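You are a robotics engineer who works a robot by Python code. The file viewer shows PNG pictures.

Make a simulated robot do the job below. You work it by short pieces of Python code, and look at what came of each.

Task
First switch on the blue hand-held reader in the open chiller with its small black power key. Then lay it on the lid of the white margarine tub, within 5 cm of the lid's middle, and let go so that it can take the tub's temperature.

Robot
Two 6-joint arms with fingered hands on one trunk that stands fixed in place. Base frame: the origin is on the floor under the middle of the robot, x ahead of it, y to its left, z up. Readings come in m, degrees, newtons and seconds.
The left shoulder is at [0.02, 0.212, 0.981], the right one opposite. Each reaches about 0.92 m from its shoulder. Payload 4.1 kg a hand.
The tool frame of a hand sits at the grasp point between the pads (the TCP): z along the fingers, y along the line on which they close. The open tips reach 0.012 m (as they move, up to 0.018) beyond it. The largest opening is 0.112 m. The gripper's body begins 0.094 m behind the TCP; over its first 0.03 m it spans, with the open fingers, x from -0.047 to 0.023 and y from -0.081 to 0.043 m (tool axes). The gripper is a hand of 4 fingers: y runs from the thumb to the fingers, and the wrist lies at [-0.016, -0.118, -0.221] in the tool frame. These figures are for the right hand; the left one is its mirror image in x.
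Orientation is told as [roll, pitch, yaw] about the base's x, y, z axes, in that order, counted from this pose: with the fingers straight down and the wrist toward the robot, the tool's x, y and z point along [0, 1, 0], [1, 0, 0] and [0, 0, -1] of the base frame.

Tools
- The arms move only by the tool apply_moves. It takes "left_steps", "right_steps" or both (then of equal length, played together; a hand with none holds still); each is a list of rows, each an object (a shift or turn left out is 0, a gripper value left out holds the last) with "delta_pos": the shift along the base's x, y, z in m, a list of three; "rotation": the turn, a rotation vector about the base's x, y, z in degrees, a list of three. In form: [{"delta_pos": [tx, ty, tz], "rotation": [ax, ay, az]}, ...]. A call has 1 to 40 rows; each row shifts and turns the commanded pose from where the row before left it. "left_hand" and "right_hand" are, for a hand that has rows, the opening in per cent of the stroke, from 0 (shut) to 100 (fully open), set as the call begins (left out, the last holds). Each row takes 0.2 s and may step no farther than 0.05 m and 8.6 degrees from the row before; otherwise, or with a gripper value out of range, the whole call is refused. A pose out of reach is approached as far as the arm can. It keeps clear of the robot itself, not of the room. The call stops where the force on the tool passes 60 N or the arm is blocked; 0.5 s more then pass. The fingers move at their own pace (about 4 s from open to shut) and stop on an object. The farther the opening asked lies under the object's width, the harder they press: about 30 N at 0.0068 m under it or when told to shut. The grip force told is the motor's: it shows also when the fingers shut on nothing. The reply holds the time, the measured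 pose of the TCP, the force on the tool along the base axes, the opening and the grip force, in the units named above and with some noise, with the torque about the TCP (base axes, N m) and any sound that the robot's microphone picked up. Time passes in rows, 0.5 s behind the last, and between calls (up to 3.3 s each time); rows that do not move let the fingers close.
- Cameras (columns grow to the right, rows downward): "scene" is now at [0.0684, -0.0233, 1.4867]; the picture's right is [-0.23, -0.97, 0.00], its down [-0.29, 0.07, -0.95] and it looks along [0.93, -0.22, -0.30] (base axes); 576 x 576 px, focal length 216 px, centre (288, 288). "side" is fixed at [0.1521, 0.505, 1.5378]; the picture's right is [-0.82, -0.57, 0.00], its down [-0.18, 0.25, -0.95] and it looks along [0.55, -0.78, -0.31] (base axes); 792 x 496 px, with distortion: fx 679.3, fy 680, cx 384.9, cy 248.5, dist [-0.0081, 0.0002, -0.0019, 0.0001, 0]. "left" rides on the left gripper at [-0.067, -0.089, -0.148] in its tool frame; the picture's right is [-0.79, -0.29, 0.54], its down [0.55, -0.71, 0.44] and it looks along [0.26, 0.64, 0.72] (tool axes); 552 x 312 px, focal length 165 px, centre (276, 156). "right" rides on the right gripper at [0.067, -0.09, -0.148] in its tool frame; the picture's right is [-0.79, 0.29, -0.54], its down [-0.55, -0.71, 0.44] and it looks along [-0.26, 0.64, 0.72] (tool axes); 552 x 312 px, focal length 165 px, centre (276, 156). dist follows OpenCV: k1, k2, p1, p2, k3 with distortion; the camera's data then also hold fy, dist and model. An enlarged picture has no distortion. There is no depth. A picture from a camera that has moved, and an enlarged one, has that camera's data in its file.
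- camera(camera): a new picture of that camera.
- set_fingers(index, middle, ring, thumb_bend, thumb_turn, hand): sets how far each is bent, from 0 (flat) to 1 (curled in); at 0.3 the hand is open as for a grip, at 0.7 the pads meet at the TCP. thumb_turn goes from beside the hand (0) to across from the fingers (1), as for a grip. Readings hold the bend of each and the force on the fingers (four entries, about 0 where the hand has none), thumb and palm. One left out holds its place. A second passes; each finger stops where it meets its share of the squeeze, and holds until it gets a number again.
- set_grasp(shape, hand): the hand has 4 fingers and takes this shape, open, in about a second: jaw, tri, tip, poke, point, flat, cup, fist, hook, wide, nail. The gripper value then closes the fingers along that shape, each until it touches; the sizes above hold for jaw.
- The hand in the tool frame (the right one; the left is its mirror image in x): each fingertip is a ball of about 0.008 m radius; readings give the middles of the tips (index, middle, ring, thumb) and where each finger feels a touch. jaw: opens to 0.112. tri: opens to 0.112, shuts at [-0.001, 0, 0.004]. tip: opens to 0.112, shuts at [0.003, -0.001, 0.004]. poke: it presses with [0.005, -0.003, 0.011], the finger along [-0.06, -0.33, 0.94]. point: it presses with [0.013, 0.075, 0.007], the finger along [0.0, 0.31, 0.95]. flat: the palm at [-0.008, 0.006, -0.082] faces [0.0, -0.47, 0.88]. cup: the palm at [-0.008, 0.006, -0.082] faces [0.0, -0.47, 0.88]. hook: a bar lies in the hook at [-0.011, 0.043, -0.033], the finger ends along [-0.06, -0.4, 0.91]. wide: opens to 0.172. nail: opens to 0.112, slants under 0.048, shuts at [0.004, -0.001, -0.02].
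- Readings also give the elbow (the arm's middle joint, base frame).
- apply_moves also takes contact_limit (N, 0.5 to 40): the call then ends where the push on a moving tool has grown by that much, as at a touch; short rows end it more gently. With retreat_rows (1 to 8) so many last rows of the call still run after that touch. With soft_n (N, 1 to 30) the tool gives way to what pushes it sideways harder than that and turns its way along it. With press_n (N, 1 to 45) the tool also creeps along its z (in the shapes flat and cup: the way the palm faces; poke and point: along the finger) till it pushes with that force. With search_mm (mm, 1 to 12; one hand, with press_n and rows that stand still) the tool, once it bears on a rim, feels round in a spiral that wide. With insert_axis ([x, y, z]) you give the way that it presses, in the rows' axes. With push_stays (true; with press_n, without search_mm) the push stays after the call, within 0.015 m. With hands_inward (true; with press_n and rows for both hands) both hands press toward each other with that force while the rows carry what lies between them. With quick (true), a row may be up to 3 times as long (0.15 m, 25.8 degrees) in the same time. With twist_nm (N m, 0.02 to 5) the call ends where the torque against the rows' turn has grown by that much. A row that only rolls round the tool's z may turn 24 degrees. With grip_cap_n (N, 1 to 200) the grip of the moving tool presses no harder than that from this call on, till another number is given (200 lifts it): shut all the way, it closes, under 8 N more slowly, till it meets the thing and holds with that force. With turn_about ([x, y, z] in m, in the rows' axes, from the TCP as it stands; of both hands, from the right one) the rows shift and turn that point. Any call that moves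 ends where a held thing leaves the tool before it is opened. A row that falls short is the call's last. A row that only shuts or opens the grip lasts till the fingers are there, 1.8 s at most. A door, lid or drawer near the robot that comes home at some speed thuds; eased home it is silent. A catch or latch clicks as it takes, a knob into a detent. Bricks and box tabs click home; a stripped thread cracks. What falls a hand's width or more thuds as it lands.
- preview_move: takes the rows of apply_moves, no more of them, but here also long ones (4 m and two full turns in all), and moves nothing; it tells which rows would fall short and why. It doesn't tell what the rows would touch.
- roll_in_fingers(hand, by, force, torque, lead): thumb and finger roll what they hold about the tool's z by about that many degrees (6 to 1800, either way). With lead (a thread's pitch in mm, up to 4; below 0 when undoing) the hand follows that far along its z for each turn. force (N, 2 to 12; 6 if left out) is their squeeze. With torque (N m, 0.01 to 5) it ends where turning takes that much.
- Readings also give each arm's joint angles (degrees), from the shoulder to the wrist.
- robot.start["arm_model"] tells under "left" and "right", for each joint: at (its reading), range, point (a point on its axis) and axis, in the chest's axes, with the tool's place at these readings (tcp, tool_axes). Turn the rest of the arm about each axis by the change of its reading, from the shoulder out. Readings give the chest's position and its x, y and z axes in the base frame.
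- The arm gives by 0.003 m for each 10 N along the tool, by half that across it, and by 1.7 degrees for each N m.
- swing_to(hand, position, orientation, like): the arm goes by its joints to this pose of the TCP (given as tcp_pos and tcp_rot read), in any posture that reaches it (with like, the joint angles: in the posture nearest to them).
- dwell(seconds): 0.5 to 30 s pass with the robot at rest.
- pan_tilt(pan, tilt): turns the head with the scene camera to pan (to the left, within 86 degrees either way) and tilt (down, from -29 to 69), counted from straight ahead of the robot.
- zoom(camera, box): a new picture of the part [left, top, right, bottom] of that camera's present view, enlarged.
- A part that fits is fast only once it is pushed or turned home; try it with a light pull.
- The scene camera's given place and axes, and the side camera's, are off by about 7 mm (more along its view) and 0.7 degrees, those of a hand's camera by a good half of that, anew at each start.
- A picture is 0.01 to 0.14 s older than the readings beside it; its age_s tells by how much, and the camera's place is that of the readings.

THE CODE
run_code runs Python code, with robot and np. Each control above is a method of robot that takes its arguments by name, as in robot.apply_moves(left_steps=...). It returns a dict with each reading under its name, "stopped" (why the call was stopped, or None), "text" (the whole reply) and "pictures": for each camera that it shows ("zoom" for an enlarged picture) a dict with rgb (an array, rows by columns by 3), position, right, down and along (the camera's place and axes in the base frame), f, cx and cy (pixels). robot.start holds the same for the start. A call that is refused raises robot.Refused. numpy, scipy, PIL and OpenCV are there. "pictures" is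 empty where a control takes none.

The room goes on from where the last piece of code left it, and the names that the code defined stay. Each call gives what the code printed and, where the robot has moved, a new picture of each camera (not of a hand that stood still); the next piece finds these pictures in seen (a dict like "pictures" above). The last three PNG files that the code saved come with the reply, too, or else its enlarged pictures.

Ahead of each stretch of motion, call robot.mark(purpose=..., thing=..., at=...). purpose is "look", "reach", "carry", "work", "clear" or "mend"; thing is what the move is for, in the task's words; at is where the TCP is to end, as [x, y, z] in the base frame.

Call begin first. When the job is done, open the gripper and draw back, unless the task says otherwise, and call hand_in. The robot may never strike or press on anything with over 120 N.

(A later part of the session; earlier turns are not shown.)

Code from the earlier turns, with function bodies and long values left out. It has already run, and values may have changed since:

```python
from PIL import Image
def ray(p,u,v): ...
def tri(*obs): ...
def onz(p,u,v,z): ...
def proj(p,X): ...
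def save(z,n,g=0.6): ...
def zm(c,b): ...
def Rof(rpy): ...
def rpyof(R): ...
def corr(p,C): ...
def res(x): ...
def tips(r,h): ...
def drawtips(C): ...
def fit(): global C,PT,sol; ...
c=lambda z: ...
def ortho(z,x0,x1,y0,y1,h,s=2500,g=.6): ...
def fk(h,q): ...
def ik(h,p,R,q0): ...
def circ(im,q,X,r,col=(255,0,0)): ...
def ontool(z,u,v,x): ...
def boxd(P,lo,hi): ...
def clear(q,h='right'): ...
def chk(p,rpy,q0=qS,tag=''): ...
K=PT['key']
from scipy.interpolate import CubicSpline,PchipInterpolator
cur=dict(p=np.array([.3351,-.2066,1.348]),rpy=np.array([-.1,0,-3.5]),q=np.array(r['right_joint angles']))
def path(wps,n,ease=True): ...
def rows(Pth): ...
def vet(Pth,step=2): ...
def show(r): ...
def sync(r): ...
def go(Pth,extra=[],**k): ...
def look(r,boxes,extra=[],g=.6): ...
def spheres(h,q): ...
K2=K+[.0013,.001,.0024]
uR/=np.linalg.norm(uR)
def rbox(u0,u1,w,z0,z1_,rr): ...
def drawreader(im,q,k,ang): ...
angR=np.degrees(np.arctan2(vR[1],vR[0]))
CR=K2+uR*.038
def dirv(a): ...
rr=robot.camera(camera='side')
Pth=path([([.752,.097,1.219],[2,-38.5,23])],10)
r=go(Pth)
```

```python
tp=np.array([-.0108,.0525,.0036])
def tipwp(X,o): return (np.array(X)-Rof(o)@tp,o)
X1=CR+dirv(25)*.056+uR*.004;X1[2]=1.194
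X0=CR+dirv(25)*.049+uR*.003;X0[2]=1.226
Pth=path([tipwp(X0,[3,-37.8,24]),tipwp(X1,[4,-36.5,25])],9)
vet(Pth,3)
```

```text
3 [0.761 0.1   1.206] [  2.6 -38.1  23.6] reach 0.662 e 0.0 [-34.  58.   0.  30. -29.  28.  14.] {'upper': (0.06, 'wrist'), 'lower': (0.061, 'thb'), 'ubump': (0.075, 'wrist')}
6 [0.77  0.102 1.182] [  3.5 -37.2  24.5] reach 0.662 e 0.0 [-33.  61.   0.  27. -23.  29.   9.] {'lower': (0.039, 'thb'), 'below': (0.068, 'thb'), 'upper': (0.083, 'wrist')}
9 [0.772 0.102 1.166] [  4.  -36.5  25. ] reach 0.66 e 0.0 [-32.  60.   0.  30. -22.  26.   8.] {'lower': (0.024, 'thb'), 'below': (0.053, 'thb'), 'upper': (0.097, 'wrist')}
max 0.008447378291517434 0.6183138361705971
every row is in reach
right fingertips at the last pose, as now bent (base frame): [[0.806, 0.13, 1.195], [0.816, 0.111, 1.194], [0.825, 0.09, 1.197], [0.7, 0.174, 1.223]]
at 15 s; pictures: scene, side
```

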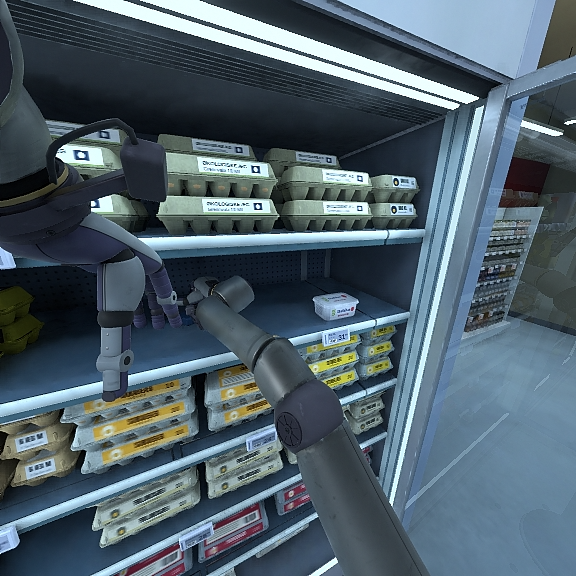

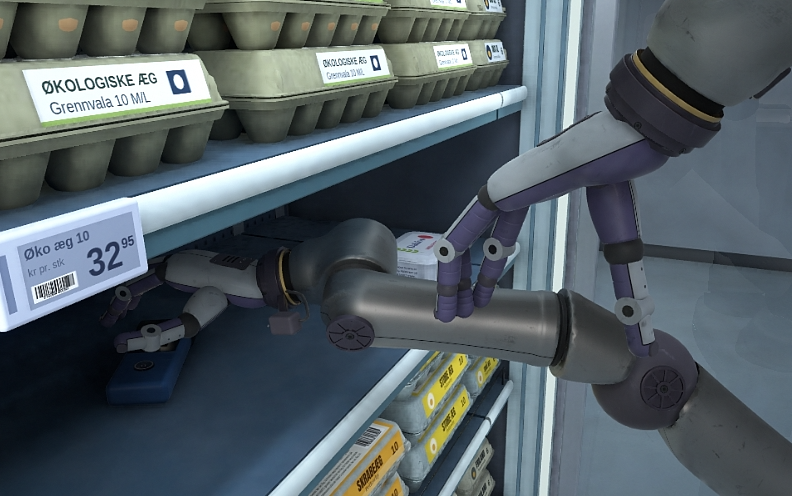

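```python
robot.mark(purpose='reach',thing='blue hand-held reader',at=Pth[-1,:3].round(3).tolist())
r=go(Pth)
print(tips(r,'right').round(4))
Z=look(r,[('side',[60,270,300,430]),('right',[170,90,400,250])])
```

```text
t: 16.9
right_tcp_pos: [0.7707, 0.1016, 1.1663]
right_tcp_rot: [4.1, -36.9, 24.9]
right_wrist_force: [-0.7, 0.5, 1.0]
right_ft_torque: [0.02, 0.04, -0.01]
right_width: 0.118
right_finger_force: 0.0
right_shape: fingers
right_bend: [0.38, 0.38, 0.38, 0.33, 0.14]
right_finger forces: [0.0, 0.0, 0.0, 0.0, 0.0, 0.0]
right_fingertips: [[0.0107, 0.0516, 0.0038], [-0.0108, 0.0525, 0.0036], [-0.0324, 0.0528, -0.0001], [0.1096, 0.0009, -0.0703]]
right_joint angles: [-31.7, 59.3, 0.0, 33.0, -22.9, 24.4, 9.3]
right_elbow: [0.3087, -0.0996, 1.1902]
right joints allow a turn about the tool's z of: [0.0, 0.0]
[[0.8052 0.1297 1.1949]
 [0.8156 0.1108 1.1943]
 [0.8238 0.0906 1.1962]
 [0.685  0.1768 1.2292]]
at 17 s; pictures: scene, right, side, z0.png, z1.png
```

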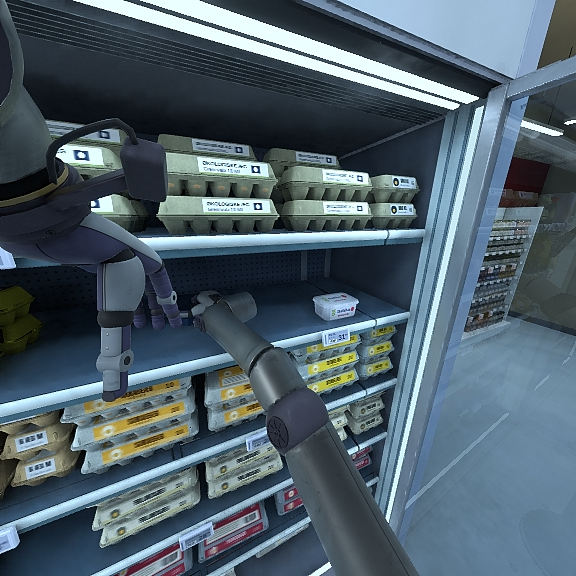

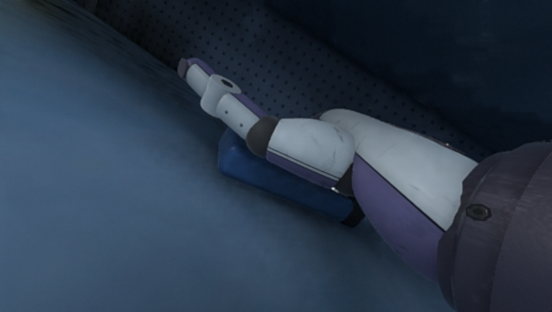

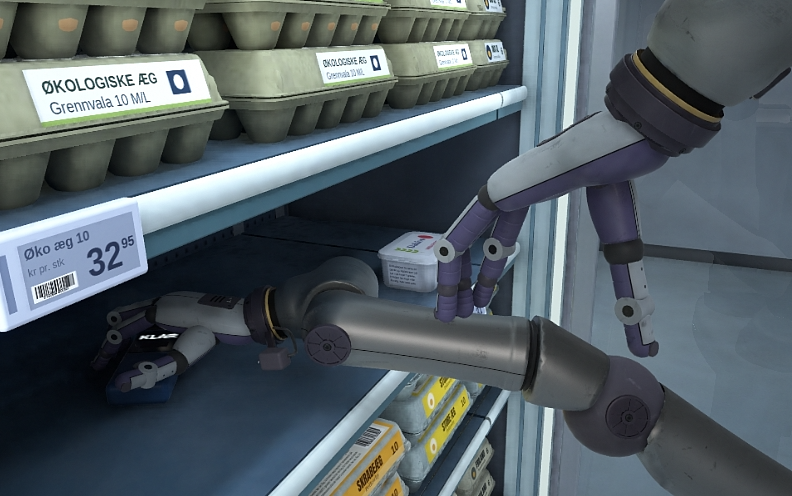

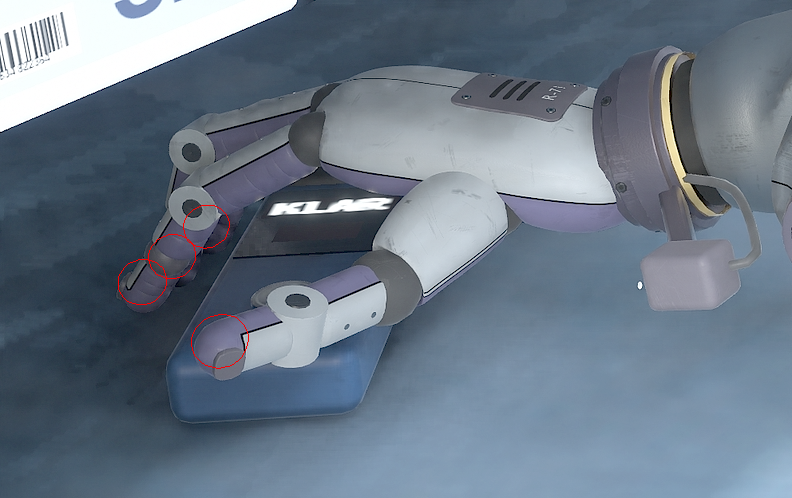

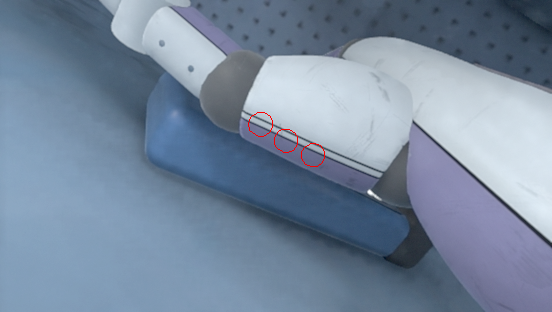

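```python
TP=np.array(r['right_fingertips'])[:3]
def simpush(Pth,com,ang,mu=.8,rho=.055,du=0):
    x=np.array(com[:2])+du*uR[:2];th=np.radians(ang)
    Wd=PchipInterpolator(np.arange(len(Pth)),Pth)(np.linspace(0,len(Pth)-1,1500));anch=[None]*3
    for w in Wd:
        F=(w[:3]+(TP+[0,0,-.014])@Rof(w[3:]).T)[:,:2]
        for it in range(4):
            v=np.array([np.cos(th),np.sin(th)]);u=np.array([v[1],-v[0]]);f=np.zeros(2);m=0
            for i in range(3):
                d=F[i]-x;pen=.038-d@v;s=d@u
                if pen<=0: anch[i]=None;continue
                if anch[i] is None: anch[i]=s
                t=np.clip(s-anch[i],-mu*pen,mu*pen);anch[i]=s-t
                ff=-v*pen+u*t;rr=u*s+v*.03;f+=ff;m+=rr[0]*ff[1]-rr[1]*ff[0]
            n=np.hypot(np.linalg.norm(f),m/rho)
            if n>3e-4: k=.25*(1-3e-4/n);x=x+k*f;th+=k*m/rho**2
    return x.round(4),round(np.degrees(th),1),[round(float((f-x)@u),3) for f in F],[round(float((f-x)@v),3) for f in F]
Pth=path([tipwp([.745,.078,1.194],[5,-32,18]),tipwp([.672,.055,1.194],[5,-27,9])],14)
for mu in(.4,1):
  for du in(-.005,0,.005): print(mu,du,simpush(Pth,CR,angR,mu,.05,du),simpush(Pth,CR,angR,mu,.08,du))
vet(Pth,2)
```

```text
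0.4 -0.005 (array([0.6248, 0.0617]), np.float64(10.1), [-0.006, 0.016, 0.038], [0.038, 0.039, 0.038]) (array([0.624 , 0.0662]), np.float64(10.2), [-0.001, 0.021, 0.042], [0.038, 0.039, 0.038])
0.4 0 (array([0.6255, 0.0579]), np.float64(10.2), [-0.009, 0.012, 0.034], [0.038, 0.039, 0.038]) (array([0.6248, 0.0617]), np.float64(10.3), [-0.005, 0.016, 0.038], [0.038, 0.039, 0.038])
0.4 0.005 (array([0.6261, 0.0544]), np.float64(10.3), [-0.013, 0.009, 0.03], [0.038, 0.039, 0.038]) (array([0.6256, 0.0567]), np.float64(10.4), [-0.01, 0.011, 0.033], [0.038, 0.039, 0.038])
1 -0.005 (array([0.624 , 0.0667]), np.float64(10.0), [-0.0, 0.021, 0.043], [0.038, 0.039, 0.038]) (array([0.6239, 0.0667]), np.float64(10.2), [-0.0, 0.021, 0.043], [0.038, 0.039, 0.038])
1 0 (array([0.6248, 0.0618]), np.float64(10.1), [-0.005, 0.016, 0.038], [0.038, 0.039, 0.038]) (array([0.6248, 0.0617]), np.float64(10.3), [-0.005, 0.016, 0.038], [0.038, 0.039, 0.038])
1 0.005 (array([0.6257, 0.0568]), np.float64(10.2), [-0.01, 0.011, 0.033], [0.038, 0.039, 0.038]) (array([0.6256, 0.0567]), np.float64(10.4), [-0.01, 0.011, 0.033], [0.038, 0.039, 0.038])
2 [0.76  0.097 1.167] [  4.2 -35.8  24.1] reach 0.65 e 0.0 [-32.  54.   0.  44. -32.  20.  19.] {'lower': (0.025, 'thb'), 'below': (0.054, 'thb'), 'upper': (0.089, 'wrist')}
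4 [0.739 0.088 1.168] [  4.6 -34.6  22.2] reach 0.634 e 0.0 [-31.  48.   0.  61. -55.  14.  43.] {'lower': (0.023, 'cap'), 'below': (0.051, 'cap'), 'upper': (0.079, 'wrist')}
6 [0.712 0.078 1.169] [  4.9 -32.9  19.6] reach 0.614 e 0.0 [-31.  42.   0.  73. -77.  14.  68.] {'lower': (0.024, 'cap'), 'below': (0.043, 'cap'), 'upper': (0.074, 'wrist')}
8 [0.683 0.07  1.171] [  5.  -31.1  16.5] reach 0.595 e 0.0 [-32.  37.   0.  81. -86.  18.  79.] {'lower': (0.035, 'thb'), 'below': (0.059, 'cap'), 'upper': (0.079, 'wrist')}
10 [0.656 0.063 1.172] [  5.  -29.3  13.3] reach 0.579 e 0.0 [-34.  33.   0.  86. -87.  23.  83.] {'lower': (0.039, 'thb'), 'below': (0.068, 'thb'), 'left': (0.073, 'wrist')}
12 [0.634 0.059 1.174] [  5.  -27.8  10.5] reach 0.568 e 0.0 [-36.  31.   0.  90. -86.  27.  85.] {'lower': (0.042, 'thb'), 'left': (0.053, 'wrist'), 'below': (0.071, 'thb')}
14 [0.622 0.058 1.174] [  5. -27.   9.] reach 0.564 e 0.0 [-38.  30.   0.  91. -85.  30.  86.] {'left': (0.042, 'wrist'), 'lower': (0.044, 'thb'), 'below': (0.073, 'thb')}
max 0.015249347527025541 1.8692453022543618
every row is in reach
right fingertips at the last pose, as now bent (base frame): [[0.667, 0.076, 1.196], [0.672, 0.054, 1.195], [0.675, 0.032, 1.197], [0.571, 0.153, 1.246]]
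at 17 s; pictures: scene, side
```

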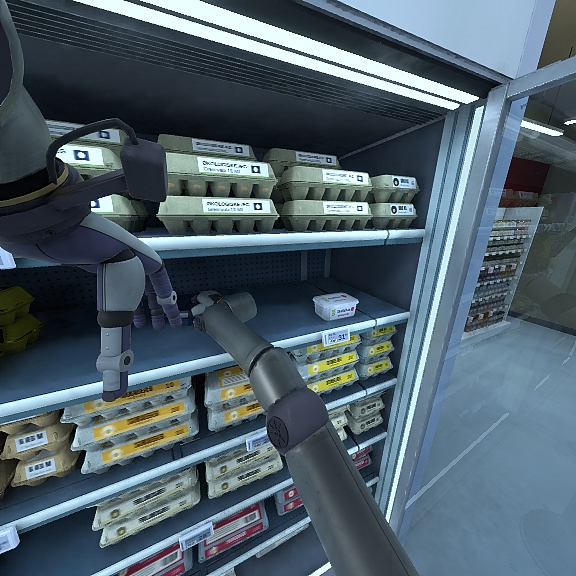

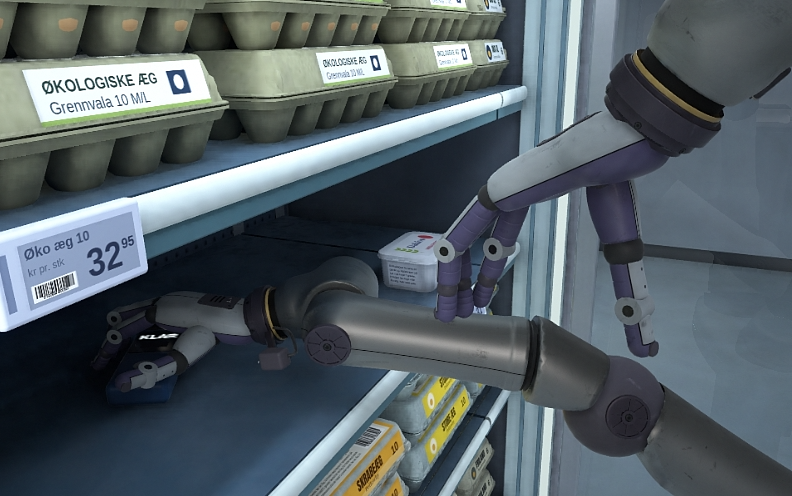

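```python
Pth=path([tipwp([.772,.089,1.194],[5,-30.5,22.5]),tipwp([.725,.066,1.194],[5.5,-26,17.5]),tipwp([.676,.046,1.194],[6,-22,10])],15)
for mu in(.4,1):
  for du in(-.005,.005): print(mu,du,simpush(Pth,CR,angR,mu,.05,du),simpush(Pth,CR,angR,mu,.08,du))
q=cur['q']
for i in range(1,16,2): q=chk(Pth[i,:3],Pth[i,3:],q)
```

```text
0.4 -0.005 (array([0.6299, 0.0516]), np.float64(11.6), [-0.005, 0.016, 0.038], [0.038, 0.039, 0.038]) (array([0.629 , 0.0559]), np.float64(11.7), [-0.001, 0.021, 0.042], [0.038, 0.039, 0.038])
0.4 0.005 (array([0.6314, 0.0442]), np.float64(11.7), [-0.013, 0.009, 0.031], [0.038, 0.039, 0.038]) (array([0.6309, 0.0465]), np.float64(11.9), [-0.01, 0.011, 0.033], [0.038, 0.039, 0.038])
1 -0.005 (array([0.6289, 0.0565]), np.float64(11.5), [-0.0, 0.021, 0.043], [0.038, 0.039, 0.038]) (array([0.6289, 0.0564]), np.float64(11.7), [-0.0, 0.021, 0.043], [0.038, 0.039, 0.038])
1 0.005 (array([0.6309, 0.0467]), np.float64(11.7), [-0.01, 0.011, 0.033], [0.038, 0.039, 0.038]) (array([0.6309, 0.0465]), np.float64(11.9), [-0.01, 0.011, 0.033], [0.038, 0.039, 0.038])
 [0.768 0.1   1.167] [  4.1 -36.   24.9] reach 0.658 e 0.0 [-32.  59.   0.  33. -23.  25.   9.] {'lower': (0.025, 'thb'), 'below': (0.054, 'thb'), 'upper': (0.094, 'wrist')}
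 [0.753 0.093 1.168] [  4.5 -34.   24.3] reach 0.651 e 0.0 [-32.  54.   0.  42. -27.  24.  15.] {'lower': (0.029, 'thb'), 'below': (0.058, 'thb'), 'upper': (0.082, 'wrist')}
 [0.731 0.084 1.171] [  4.9 -31.3  23. ] reach 0.64 e 0.0 [-33.  49.   0.  52. -34.  23.  23.] {'lower': (0.035, 'thb'), 'below': (0.064, 'thb'), 'upper': (0.067, 'wrist')}
 [0.705 0.073 1.173] [  5.2 -28.7  20.9] reach 0.626 e 0.0 [-33.  43.   0.  62. -43.  23.  34.] {'lower': (0.041, 'thb'), 'upper': (0.053, 'wrist'), 'ubump': (0.068, 'wrist')}
 [0.678 0.062 1.175] [  5.5 -26.3  17.9] reach 0.61 e 0.0 [-34.  38.   0.  71. -53.  24.  46.] {'lower': (0.046, 'thb'), 'upper': (0.05, 'wrist'), 'ubump': (0.059, 'wrist')}
 [0.654 0.055 1.177] [  5.7 -24.3  14.7] reach 0.598 e 0.0 [-36.  34.   0.  78. -59.  27.  56.] {'lower': (0.05, 'thb'), 'upper': (0.055, 'wrist'), 'ubump': (0.059, 'wrist')}
 [0.635 0.05  1.178] [  5.9 -22.8  11.7] reach 0.588 e 0.0 [-37.  32.   0.  81. -63.  30.  62.] {'left': (0.049, 'fore'), 'lower': (0.053, 'thb'), 'upper': (0.062, 'wrist')}
 [0.625 0.047 1.179] [  6. -22.  10.] reach 0.584 e 0.0 [-38.  31.   0.  83. -64.  32.  65.] {'left': (0.043, 'fore'), 'lower': (0.054, 'thb'), 'upper': (0.067, 'wrist')}
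at 17 s; pictures: none, as the robot has not moved
```

```python
robot.mark(purpose='work',thing='blue hand-held reader',at=Pth[-1,:3].round(3).tolist())
r=go(Pth)
print(tips(r,'right').round(4))
Z=look(r,[('side',[150,270,390,430]),('right',[170,90,400,250]),('scene',[160,270,280,390])])
```

```text
t: 20.4
right_tcp_pos: [0.6222, 0.0478, 1.1801]
right_tcp_rot: [6.0, -22.5, 10.2]
right_wrist_force: [0.2, 0.4, 0.1]
right_ft_torque: [0.0, -0.02, -0.04]
right_width: 0.1215
right_finger_force: 0.1
right_shape: fingers
right_bend: [0.37, 0.38, 0.36, 0.33, 0.1]
right_finger forces: [0.7, 0.1, 0.1, 0.2, 0.0, 0.1]
right_fingertips: [[0.0112, 0.0532, 0.0043], [-0.0108, 0.0525, 0.0036], [-0.0333, 0.0555, 0.0004], [0.1098, 0.0043, -0.0756]]
right_touch: [[0.011, 0.0461, -0.0076], -, -, -]
right_joint angles: [-38.1, 30.4, 0.0, 84.3, -65.3, 31.6, 65.8]
right_elbow: [0.1945, -0.1895, 1.3128]
right joints allow a turn about the tool's z of: [30.0, -10.0]
[[0.6697 0.0681 1.1976]
 [0.6735 0.0465 1.1958]
 [0.68   0.0246 1.1978]
 [0.5755 0.1423 1.2618]]
at 20 s; pictures: scene, right, side, z0.png, z1.png, z2.png
```

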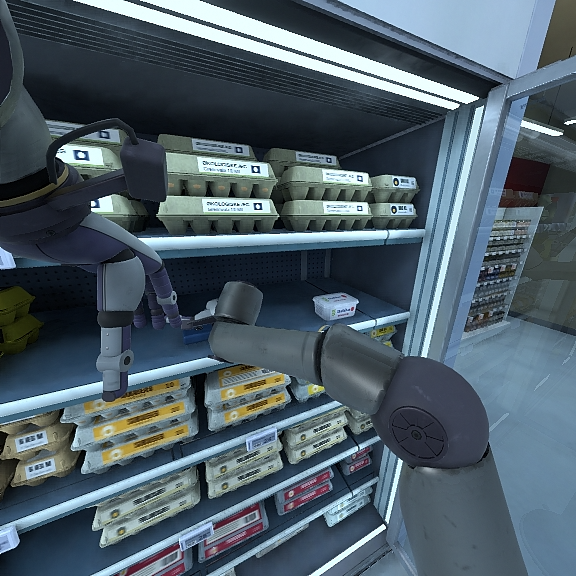

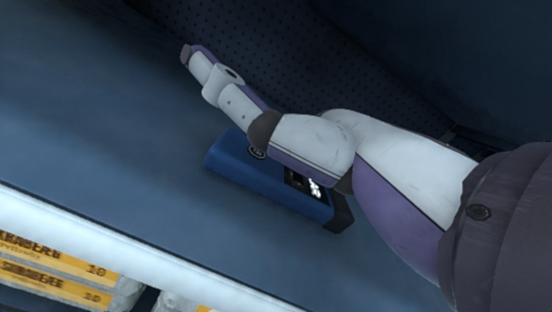

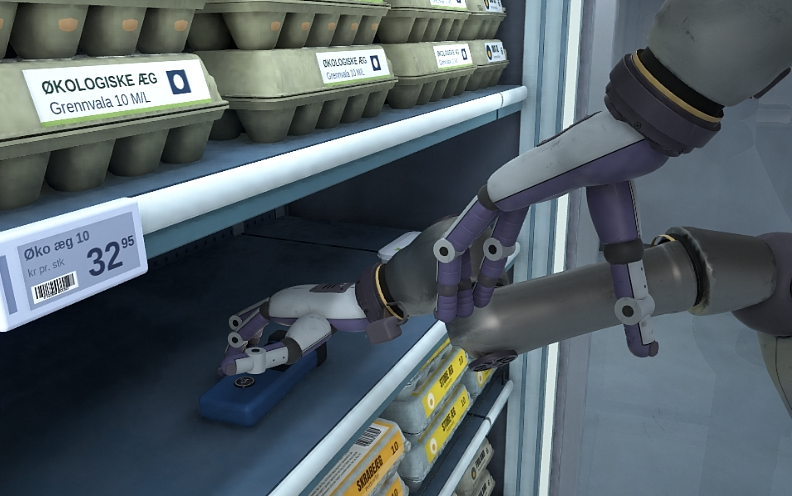

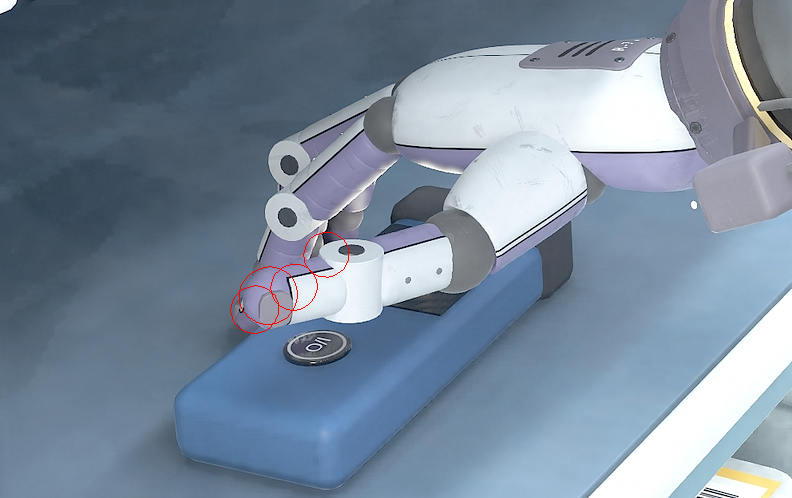

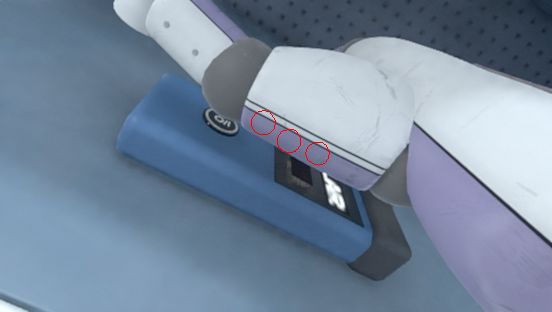

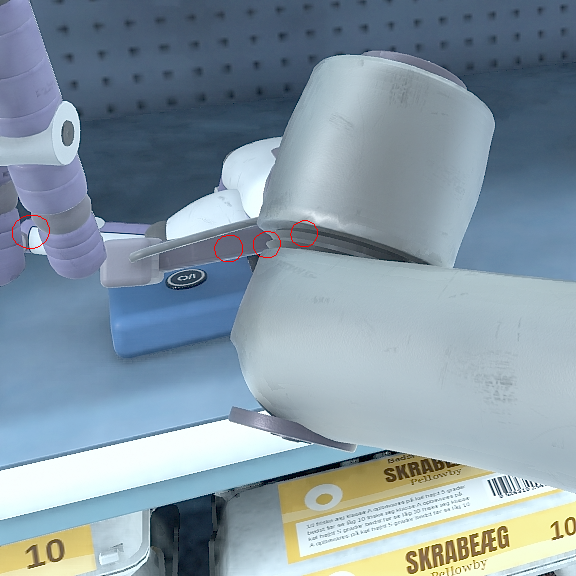

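```python
print(tri((c(Z[0]),317,346),(c(Z[2]),185,277.5)),onz(c(Z[0]),317,346,K[2]),onz(Z[1],222,121,K2[2]))
print('disp',onz(Z[1],274,181,1.206),onz(Z[1],364,229,1.206),onz(c(Z[0]),441,316,1.2038))
Kn=onz(c(Z[0]),317,346,K[2])
for i in(0,2):
    im=(255*(Z[i]['rgb']/255.)**.6).astype(np.uint8);drawreader(im,c(Z[i]),Kn,14);Image.fromarray(im).save(f'z{i}.png')
TJ=np.array([[.0097,.038,.0055],[-.011,.038,.0055],[-.0313,.038,.0018],[0,-.038,.005]])
for o in([30,-10,0],[33,-11,0],[36,-11,0],[36,-13,0],[40,-14,0]):
    Q=TJ@Rof(o).T;print(o,(Q-[0,0,Q[3,2]]).round(4).tolist(),Q[3,2].round(4))
```

```text
(array([0.621 , 0.0851, 1.206 ]), [0.0002, 0.0002]) [0.6225 0.0838 1.2051] [0.6206 0.0873 1.2075]
disp [0.6048 0.0495 1.206 ] [ 0.6171 -0.0045  1.206 ] [0.6052 0.0441 1.2038]
[30, -10, 0] [[0.0374, 0.0112, 0.0175], [0.0392, -0.0068, 0.0074], [0.0404, -0.0262, 0.0005], [-0.0367, 0.0025, 0.0]] -0.0109
[33, -11, 0] [[0.0372, 0.0111, 0.0193], [0.0393, -0.0062, 0.0082], [0.0408, -0.0253, 0.0004], [-0.0365, 0.0027, 0.0]] -0.0114
[36, -11, 0] [[0.0371, 0.0111, 0.0197], [0.0394, -0.0057, 0.0078], [0.0411, -0.0243, -0.001], [-0.0365, 0.0029, 0.0]] -0.0112
[36, -13, 0] [[0.0367, 0.0111, 0.0223], [0.0395, -0.0057, 0.0104], [0.0415, -0.0243, 0.0017], [-0.0361, 0.0029, 0.0]] -0.0125
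[40, -14, 0] [[0.0364, 0.011, 0.0241], [0.0396, -0.0049, 0.0112], [0.0421, -0.0228, 0.0012], [-0.0359, 0.0032, 0.0]] -0.0129
at 20 s; pictures: z0.png, z2.png
```

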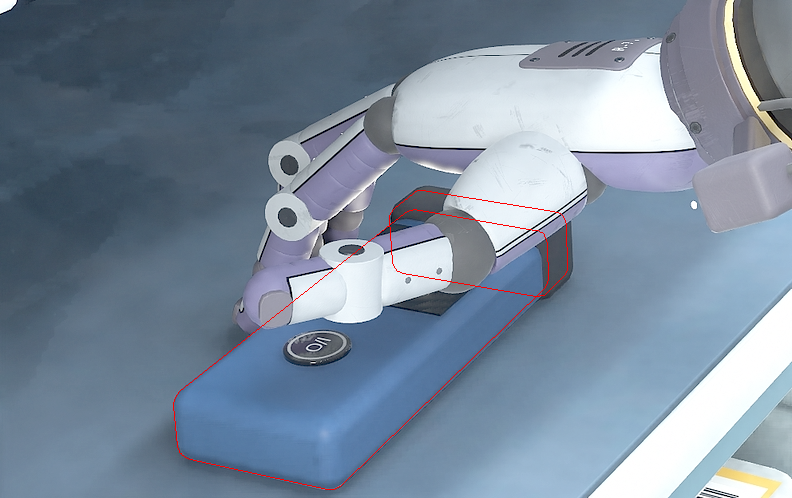

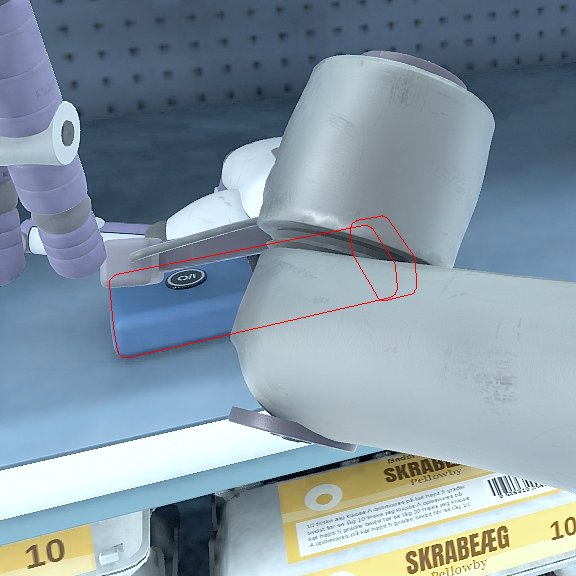

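```python
angN=13.;vN=dirv(angN);uN=np.array([vN[1],-vN[0],0]);KN=np.array([.6215,.0855,1.206]);CN=KN+uN*.038
tc=np.array(r['right_tcp_pos'])+Rof(r['right_tcp_rot'])@[.011,.0461,-.0076];print('touch',tc,(tc-CN)@vN)
oG=[35,-11,13];pG=CN-uN*.004-vN*.0015;pG[2]=1.180+.0105+.0114
Xm=pG+[0,0,.008]+Rof(oG)@tp;Xa=cur['p']+Rof(cur['rpy'])@tp;print(Xa,Xm)
Pth=path([tipwp((Xa+Xm)/2+[.002,0,.002],[23,-17.5,11]),(pG+[0,0,.008],oG)],10)
for w in Pth: 
    F=w[:3]+np.array(r['right_fingertips'])@Rof(w[3:]).T;print(((F-CN)@vN).round(4),F[:,2].round(4))
vet(Pth,1)
```

```text
touch [0.65904133 0.06473704 1.20578702] 0.031908502389575835
[0.676 0.046 1.194] [0.68112693 0.05741126 1.21094189]
[ 0.0454  0.0442  0.0455 -0.0287] [1.1957 1.194  1.1959 1.2607]
[ 0.0458  0.0448  0.0463 -0.0291] [1.1972 1.1949 1.1963 1.2645]
[ 0.0464  0.0458  0.0478 -0.0296] [1.1998 1.1966 1.1969 1.2713]
[ 0.0473  0.0471  0.0496 -0.03  ] [1.2031 1.1987 1.1977 1.2801]
[ 0.0481  0.0485  0.0515 -0.03  ] [1.2067 1.201  1.1986 1.29  ]
[ 0.0488  0.0496  0.0532 -0.0296] [1.2106 1.2034 1.1994 1.3001]
[ 0.0491  0.0503  0.0544 -0.0287] [1.2143 1.2058 1.2002 1.3098]
[ 0.0495  0.0509  0.0554 -0.0269] [1.2175 1.2077 1.2008 1.3184]
[ 0.0498  0.0514  0.0561 -0.0246] [1.2201 1.2092 1.2011 1.3255]
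[ 0.05    0.0517  0.0565 -0.0225] [1.2219 1.2103 1.2013 1.3306]
[ 0.0502  0.0518  0.0567 -0.0211] [1.2229 1.2109 1.2014 1.3333]
1 [0.625 0.048 1.18 ] [  7.5 -21.8  10. ] reach 0.584 e 0.0 [-38.  31.   0.  83. -62.  31.  63.] {'left': (0.044, 'fore'), 'lower': (0.056, 'thb'), 'upper': (0.065, 'wrist')}
2 [0.626 0.048 1.183] [ 10.1 -21.3  10.1] reach 0.586 e 0.0 [-37.  31.   0.  81. -57.  30.  60.] {'left': (0.046, 'cap'), 'lower': (0.058, 'thb'), 'upper': (0.061, 'wrist')}
3 [0.626 0.049 1.186] [ 13.4 -20.5  10.3] reach 0.589 e 0.0 [-37.  31.   0.  79. -49.  29.  53.] {'left': (0.045, 'cap'), 'upper': (0.056, 'wrist'), 'ubump': (0.056, 'wrist')}
4 [0.627 0.049 1.19 ] [ 17.3 -19.5  10.5] reach 0.594 e 0.0 [-36.  31.   0.  75. -38.  30.  45.] {'left': (0.045, 'cap'), 'upper': (0.05, 'wrist'), 'ubump': (0.05, 'wrist')}
5 [0.627 0.05  1.194] [ 21.3 -18.1  10.8] reach 0.599 e 0.0 [-35.  32.   0.  71. -27.  31.  36.] {'upper': (0.046, 'wrist'), 'ubump': (0.046, 'wrist'), 'left': (0.056, 'cap')}
6 [0.628 0.05  1.198] [ 25.2 -16.6  11.2] reach 0.605 e 0.0 [-34.  33.   0.  66. -17.  34.  29.] {'upper': (0.042, 'wrist'), 'ubump': (0.044, 'wrist'), 'left': (0.07, 'cap')}
7 [0.628 0.051 1.202] [ 28.7 -14.9  11.7] reach 0.612 e 0.0 [-33.  34.   0.  60.  -9.  38.  24.] {'upper': (0.038, 'wrist'), 'ubump': (0.043, 'wrist'), 'lower': (0.075, 'thb')}
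8 [0.628 0.051 1.206] [ 31.6 -13.2  12.3] reach 0.619 e 0.0 [-32.  36.   0.  55.  -3.  42.  20.] {'upper': (0.034, 'wrist'), 'ubump': (0.038, 'wrist'), 'lower': (0.075, 'kn')}
9 [0.628 0.052 1.208] [ 33.8 -11.8  12.7] reach 0.624 e 0.0 [-31.  37.   0.  51.   1.  46.  19.] {'upper': (0.03, 'wrist'), 'ubump': (0.033, 'wrist'), 'lower': (0.074, 'kn')}
10 [0.628 0.052 1.21 ] [ 35. -11.  13.] reach 0.627 e 0.0 [-30.  38.   0.  49.   3.  48.  18.] {'upper': (0.026, 'wrist'), 'ubump': (0.03, 'wrist'), 'lower': (0.074, 'kn')}
max 0.0043062861028965544 4.329451466410035
every row is in reach
right fingertips at the last pose, as now bent (base frame): [[0.675, 0.075, 1.223], [0.681, 0.057, 1.211], [0.69, 0.038, 1.203], [0.597, 0.092, 1.334]]
at 20 s; pictures: scene, side
```

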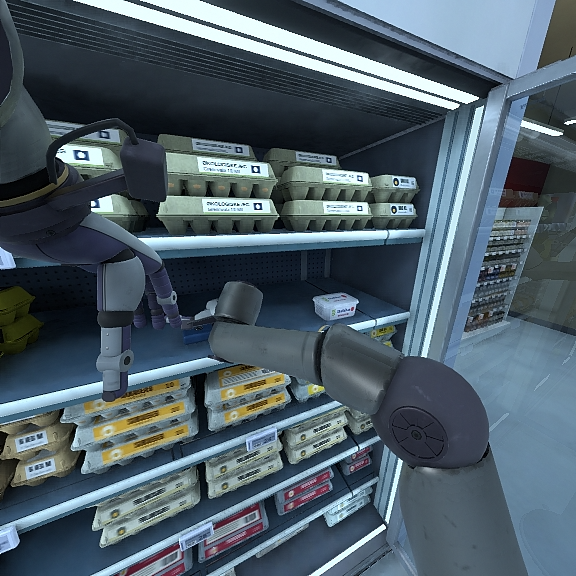

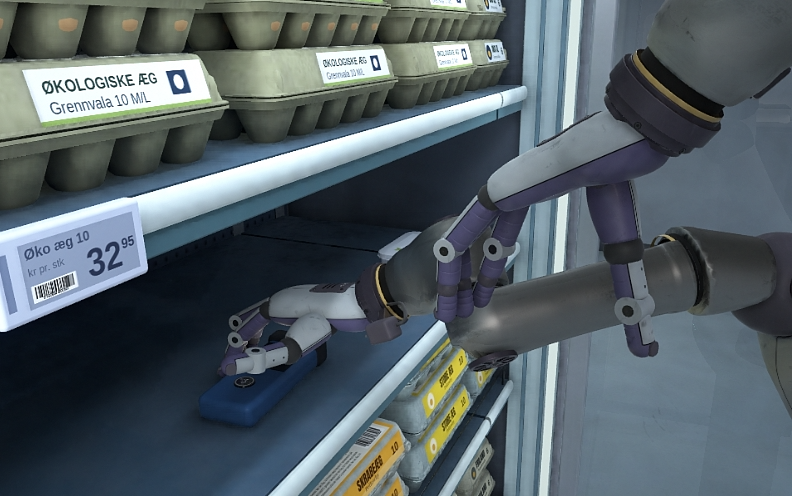

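```python
CN=CN+vN*.0015;pG=CN-uN*.004-vN*.0015;pG[2]=1.181+.0105+.0114
Xm=pG+[0,0,.008]+Rof(oG)@tp
Pth=path([tipwp((Xa+Xm)/2+[.002,0,.002],[23,-17.5,11]),(pG+[0,0,.008],oG)],10)
robot.mark(purpose='reach',thing='blue hand-held reader',at=pG.round(3).tolist())
r=go(Pth)
if not r['stopped']:
    r=robot.set_grasp(shape='jaw',hand='right');show(r)
print(tips(r,'right').round(4))
Z=look(r,[('side',[150,270,390,430]),('right',[170,110,400,270]),('scene',[160,270,280,390])])
```

```text
t: 22.7
right_tcp_pos: [0.629, 0.0516, 1.2108]
right_tcp_rot: [34.9, -11.6, 12.9]
right_wrist_force: [0.0, 0.4, -0.4]
right_ft_torque: [0.02, 0.01, 0.01]
right_width: 0.1205
right_finger_force: 0.2
right_shape: fingers
right_bend: [0.38, 0.38, 0.38, 0.33, 0.09]
right_finger forces: [0.0, 0.0, 0.0, 0.1, 0.1, 0.0]
right_fingertips: [[0.0114, 0.0521, 0.0036], [-0.0108, 0.0525, 0.0036], [-0.0332, 0.0527, -0.0001], [0.1102, 0.0038, -0.0753]]
right_joint angles: [-30.3, 37.7, 0.0, 49.4, 2.7, 47.3, 17.6]
right_elbow: [0.2401, -0.1858, 1.2809]
right joints allow a turn about the tool's z of: [40.0, -40.0]
t: 23.6
right_tcp_pos: [0.629, 0.0516, 1.2111]
right_tcp_rot: [35.1, -11.2, 12.8]
right_wrist_force: [0.4, 0.7, 0.0]
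right_ft_torque: [0.01, -0.01, -0.01]
right_width: 0.1112
right_finger_force: 0.1
right_shape: jaw
right_bend: [0.31, 0.3, 0.3, 0.32, 0.93]
right_finger forces: [0.1, 0.0, 0.1, 0.0, 0.0, 0.0]
right_fingertips: [[0.0122, 0.0623, 0.0043], [-0.0117, 0.0627, 0.0052], [-0.0343, 0.0646, -0.0003], [0.0057, -0.0626, 0.0035]]
right_joint angles: [-30.3, 37.9, 0.0, 48.8, 2.8, 47.9, 17.8]
right_elbow: [0.2423, -0.1848, 1.2814]
[[0.6852 0.0771 1.2266]
 [0.6925 0.0593 1.2125]
 [0.7007 0.0389 1.2045]
 [0.5676 0.0445 1.1993]]
at 24 s; pictures: scene, right, side, z0.png, z1.png, z2.png
```

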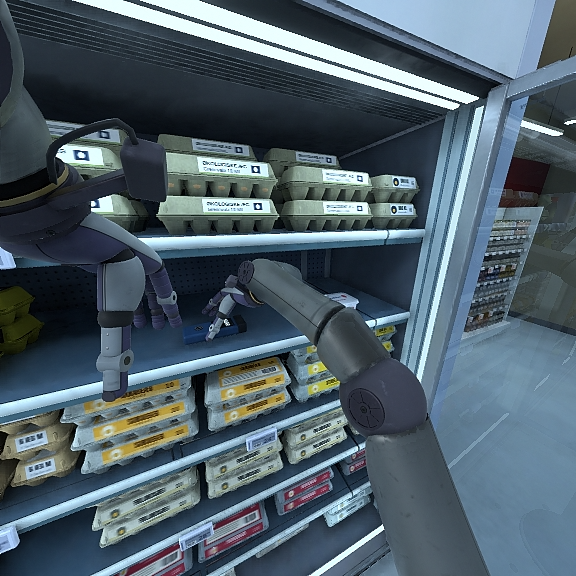

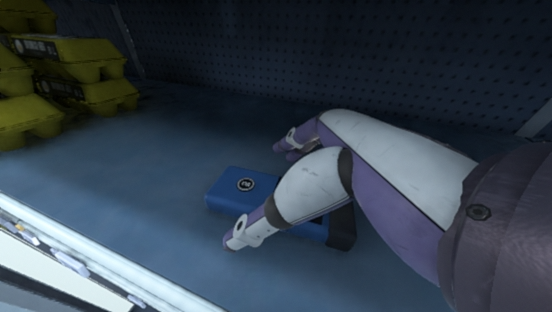

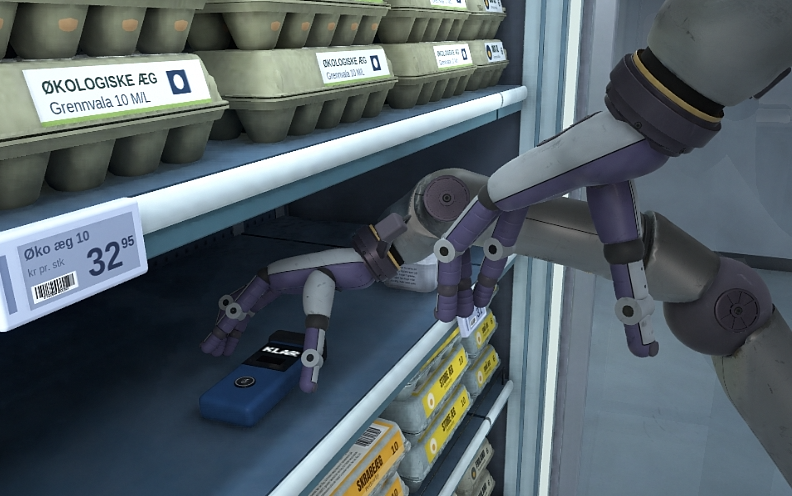

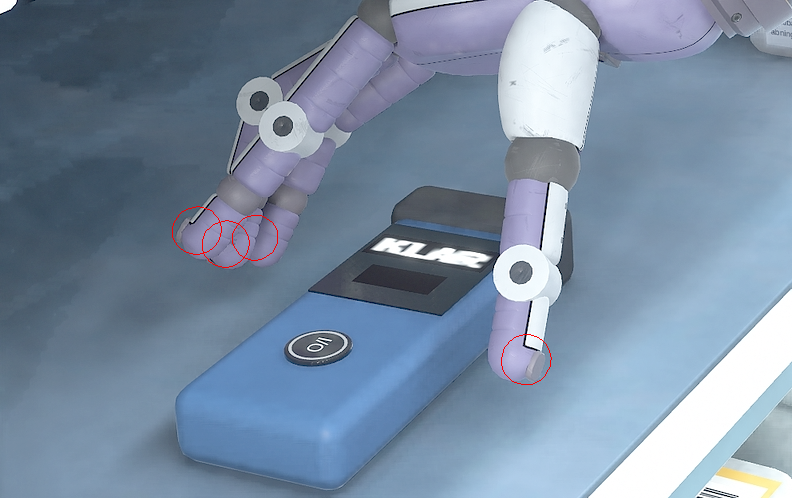

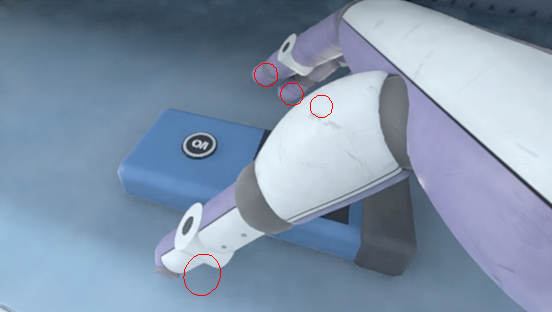

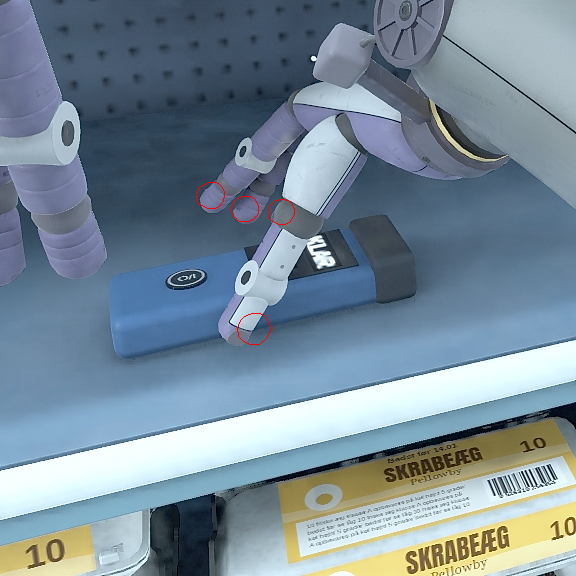

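```python
print('key',onz(Z[1],199,144,1.2075),tri((c(Z[0]),318,346),(c(Z[2]),186,277),(Z[1],199,144)))
print('disp',[onz(c(Z[0]),u,v,1.2038) for u,v in((307,291),(442,316),(389,224))])
Pth=path([(pG+[0,0,.001],oG)],7)
r=go(Pth,right_hand=65)
F=tips(r,'right');print(F.round(4),((F-CN)@vN).round(4),((F-CN)@uN).round(4))
Z=look(r,[('side',[180,300,372,430]),('right',[170,110,400,270]),('scene',[170,275,266,371])])
```

```text
key [0.6234 0.0888 1.2075] (array([0.6209, 0.0859, 1.2074]), [0.0012, 0.0019, 0.0029])
disp [array([0.6557, 0.0566, 1.2038]), array([0.6049, 0.0439, 1.2038]), array([0.6701, 0.0022, 1.2038])]
t: 26.1
right_tcp_pos: [0.6294, 0.0522, 1.2036]
right_tcp_rot: [35.1, -11.2, 12.8]
right_wrist_force: [-0.4, 0.2, -0.1]
right_ft_torque: [0.01, 0.03, 0.0]
right_width: 0.0744
right_finger_force: 0.1
right_shape: jaw
right_bend: [0.44, 0.44, 0.44, 0.44, 0.99]
right_finger forces: [0.0, 0.0, 0.1, 0.0, 0.1, 0.0]
right_fingertips: [[0.0099, 0.0442, 0.0055], [-0.0111, 0.044, 0.0043], [-0.0323, 0.0455, 0.001], [0.0006, -0.046, 0.0033]]
right_joint angles: [-30.1, 37.5, 0.0, 50.8, 3.0, 46.3, 17.6]
right_elbow: [0.2416, -0.1835, 1.2816]
right joints allow a turn about the tool's z of: [40.0, -40.0]
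[[0.669  0.0727 1.2134]
 [0.6748 0.0557 1.2024]
 [0.6823 0.0377 1.1934]
 [0.5853 0.0446 1.1924]] [ 0.0419  0.0438  0.047  -0.046 ] [-0.0149  0.003   0.0222 -0.0063]
at 26 s; pictures: scene, right, side, z0.png, z1.png, z2.png
```

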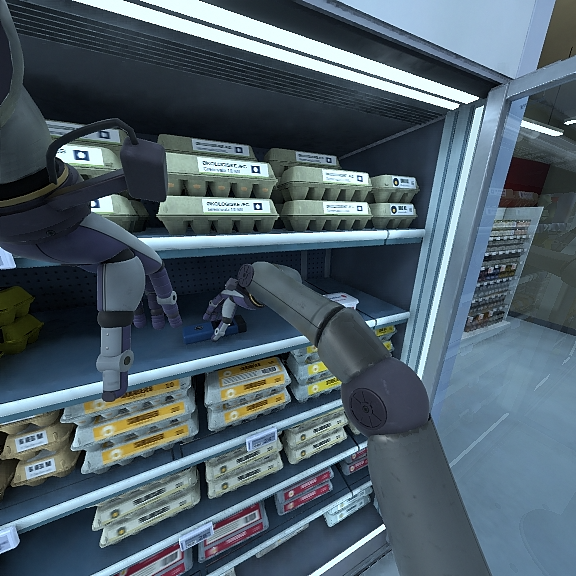

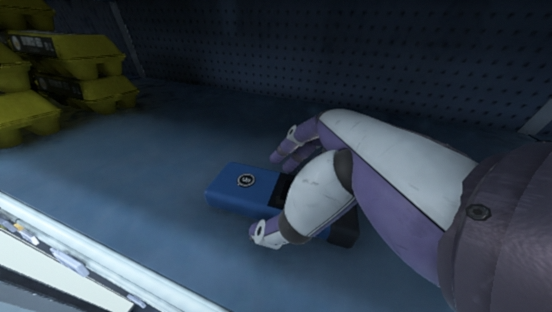

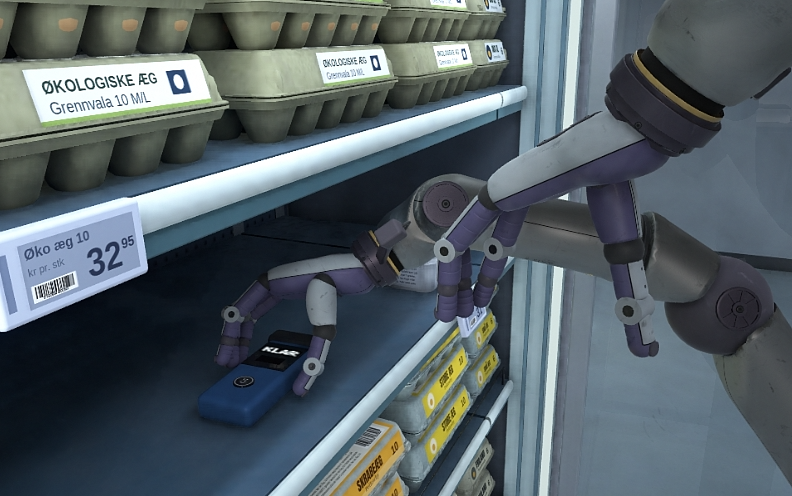

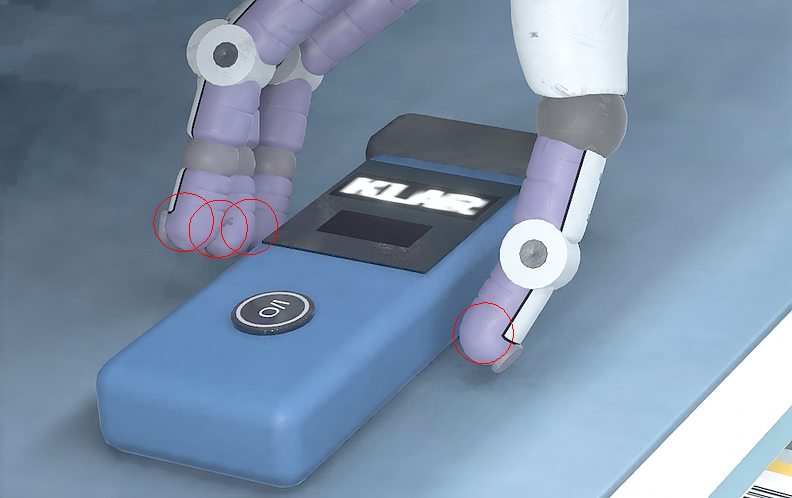

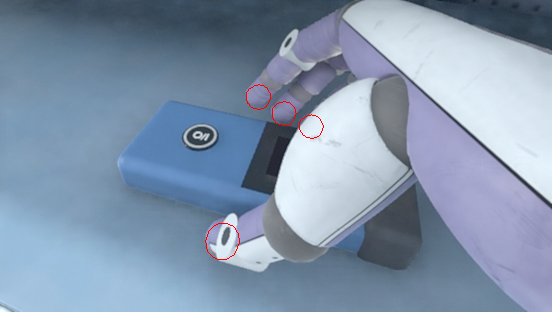

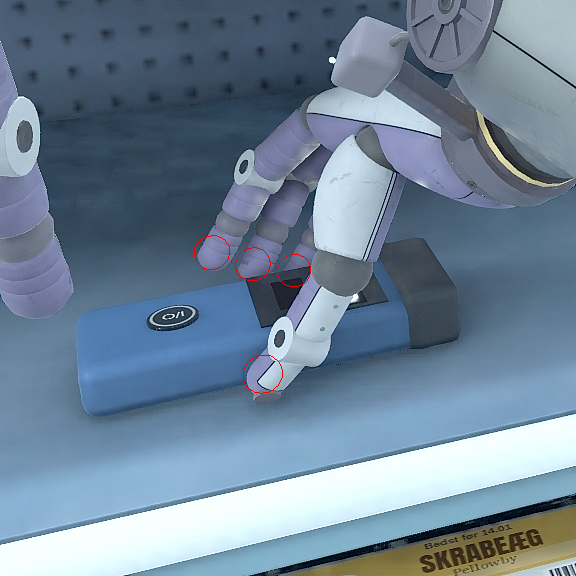

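```python
oG=[34.5,-10.5,15]
Pth=path([(pG+vN*.0005+[0,0,.0001],oG)],3)
r=go(Pth,extra=[{}]*4,right_hand=44,grip_cap_n=20)
F=tips(r,'right');print(F.round(4),((F-CN)@vN).round(4),((F-CN)@uN).round(4))
Z=look(r,[('side',[180,300,372,430]),('right',[170,110,400,270]),('scene',[170,275,266,371])])
```

```text
t: 28.0
right_tcp_pos: [0.6285, 0.0524, 1.2028]
right_tcp_rot: [34.8, -11.2, 14.6]
right_wrist_force: [-0.6, 0.0, 2.6]
right_mean force: [-0.9, 0.52, 1.57]
right_ft_torque: [0.09, -0.12, -0.04]
right_width: 0.0516
right_finger_force: 11.3
right_shape: jaw
right_bend: [0.54, 0.49, 0.51, 0.52, 1.0]
right_finger forces: [5.5, 6.7, 2.0, 0.1, 12.5, 0.0]
right_fingertips: [[0.0093, 0.0294, 0.0046], [-0.0119, 0.0367, 0.0049], [-0.0311, 0.0351, -0.0009], [0.0004, -0.0357, 0.0029]]
right_touch: [[0.0063, 0.0301, 0.009], [-0.0098, 0.0317, 0.0041], [-0.0307, 0.0292, 0.0005], [0.0004, -0.0306, 0.0037]]
right_joint angles: [-29.5, 38.8, 0.0, 47.5, 5.0, 49.0, 14.6]
right_elbow: [0.2496, -0.1819, 1.2735]
right joints allow a turn about the tool's z of: [30.0, -40.0]
[[0.6535 0.0695 1.21  ]
 [0.6671 0.0553 1.1993]
 [0.6716 0.0367 1.1929]
 [0.5945 0.0456 1.1938]] [ 0.0261  0.0362  0.0363 -0.0368] [-0.0152  0.0017  0.0208 -0.0052]
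at 28 s; pictures: scene, right, side, z0.png, z1.png, z2.png
```

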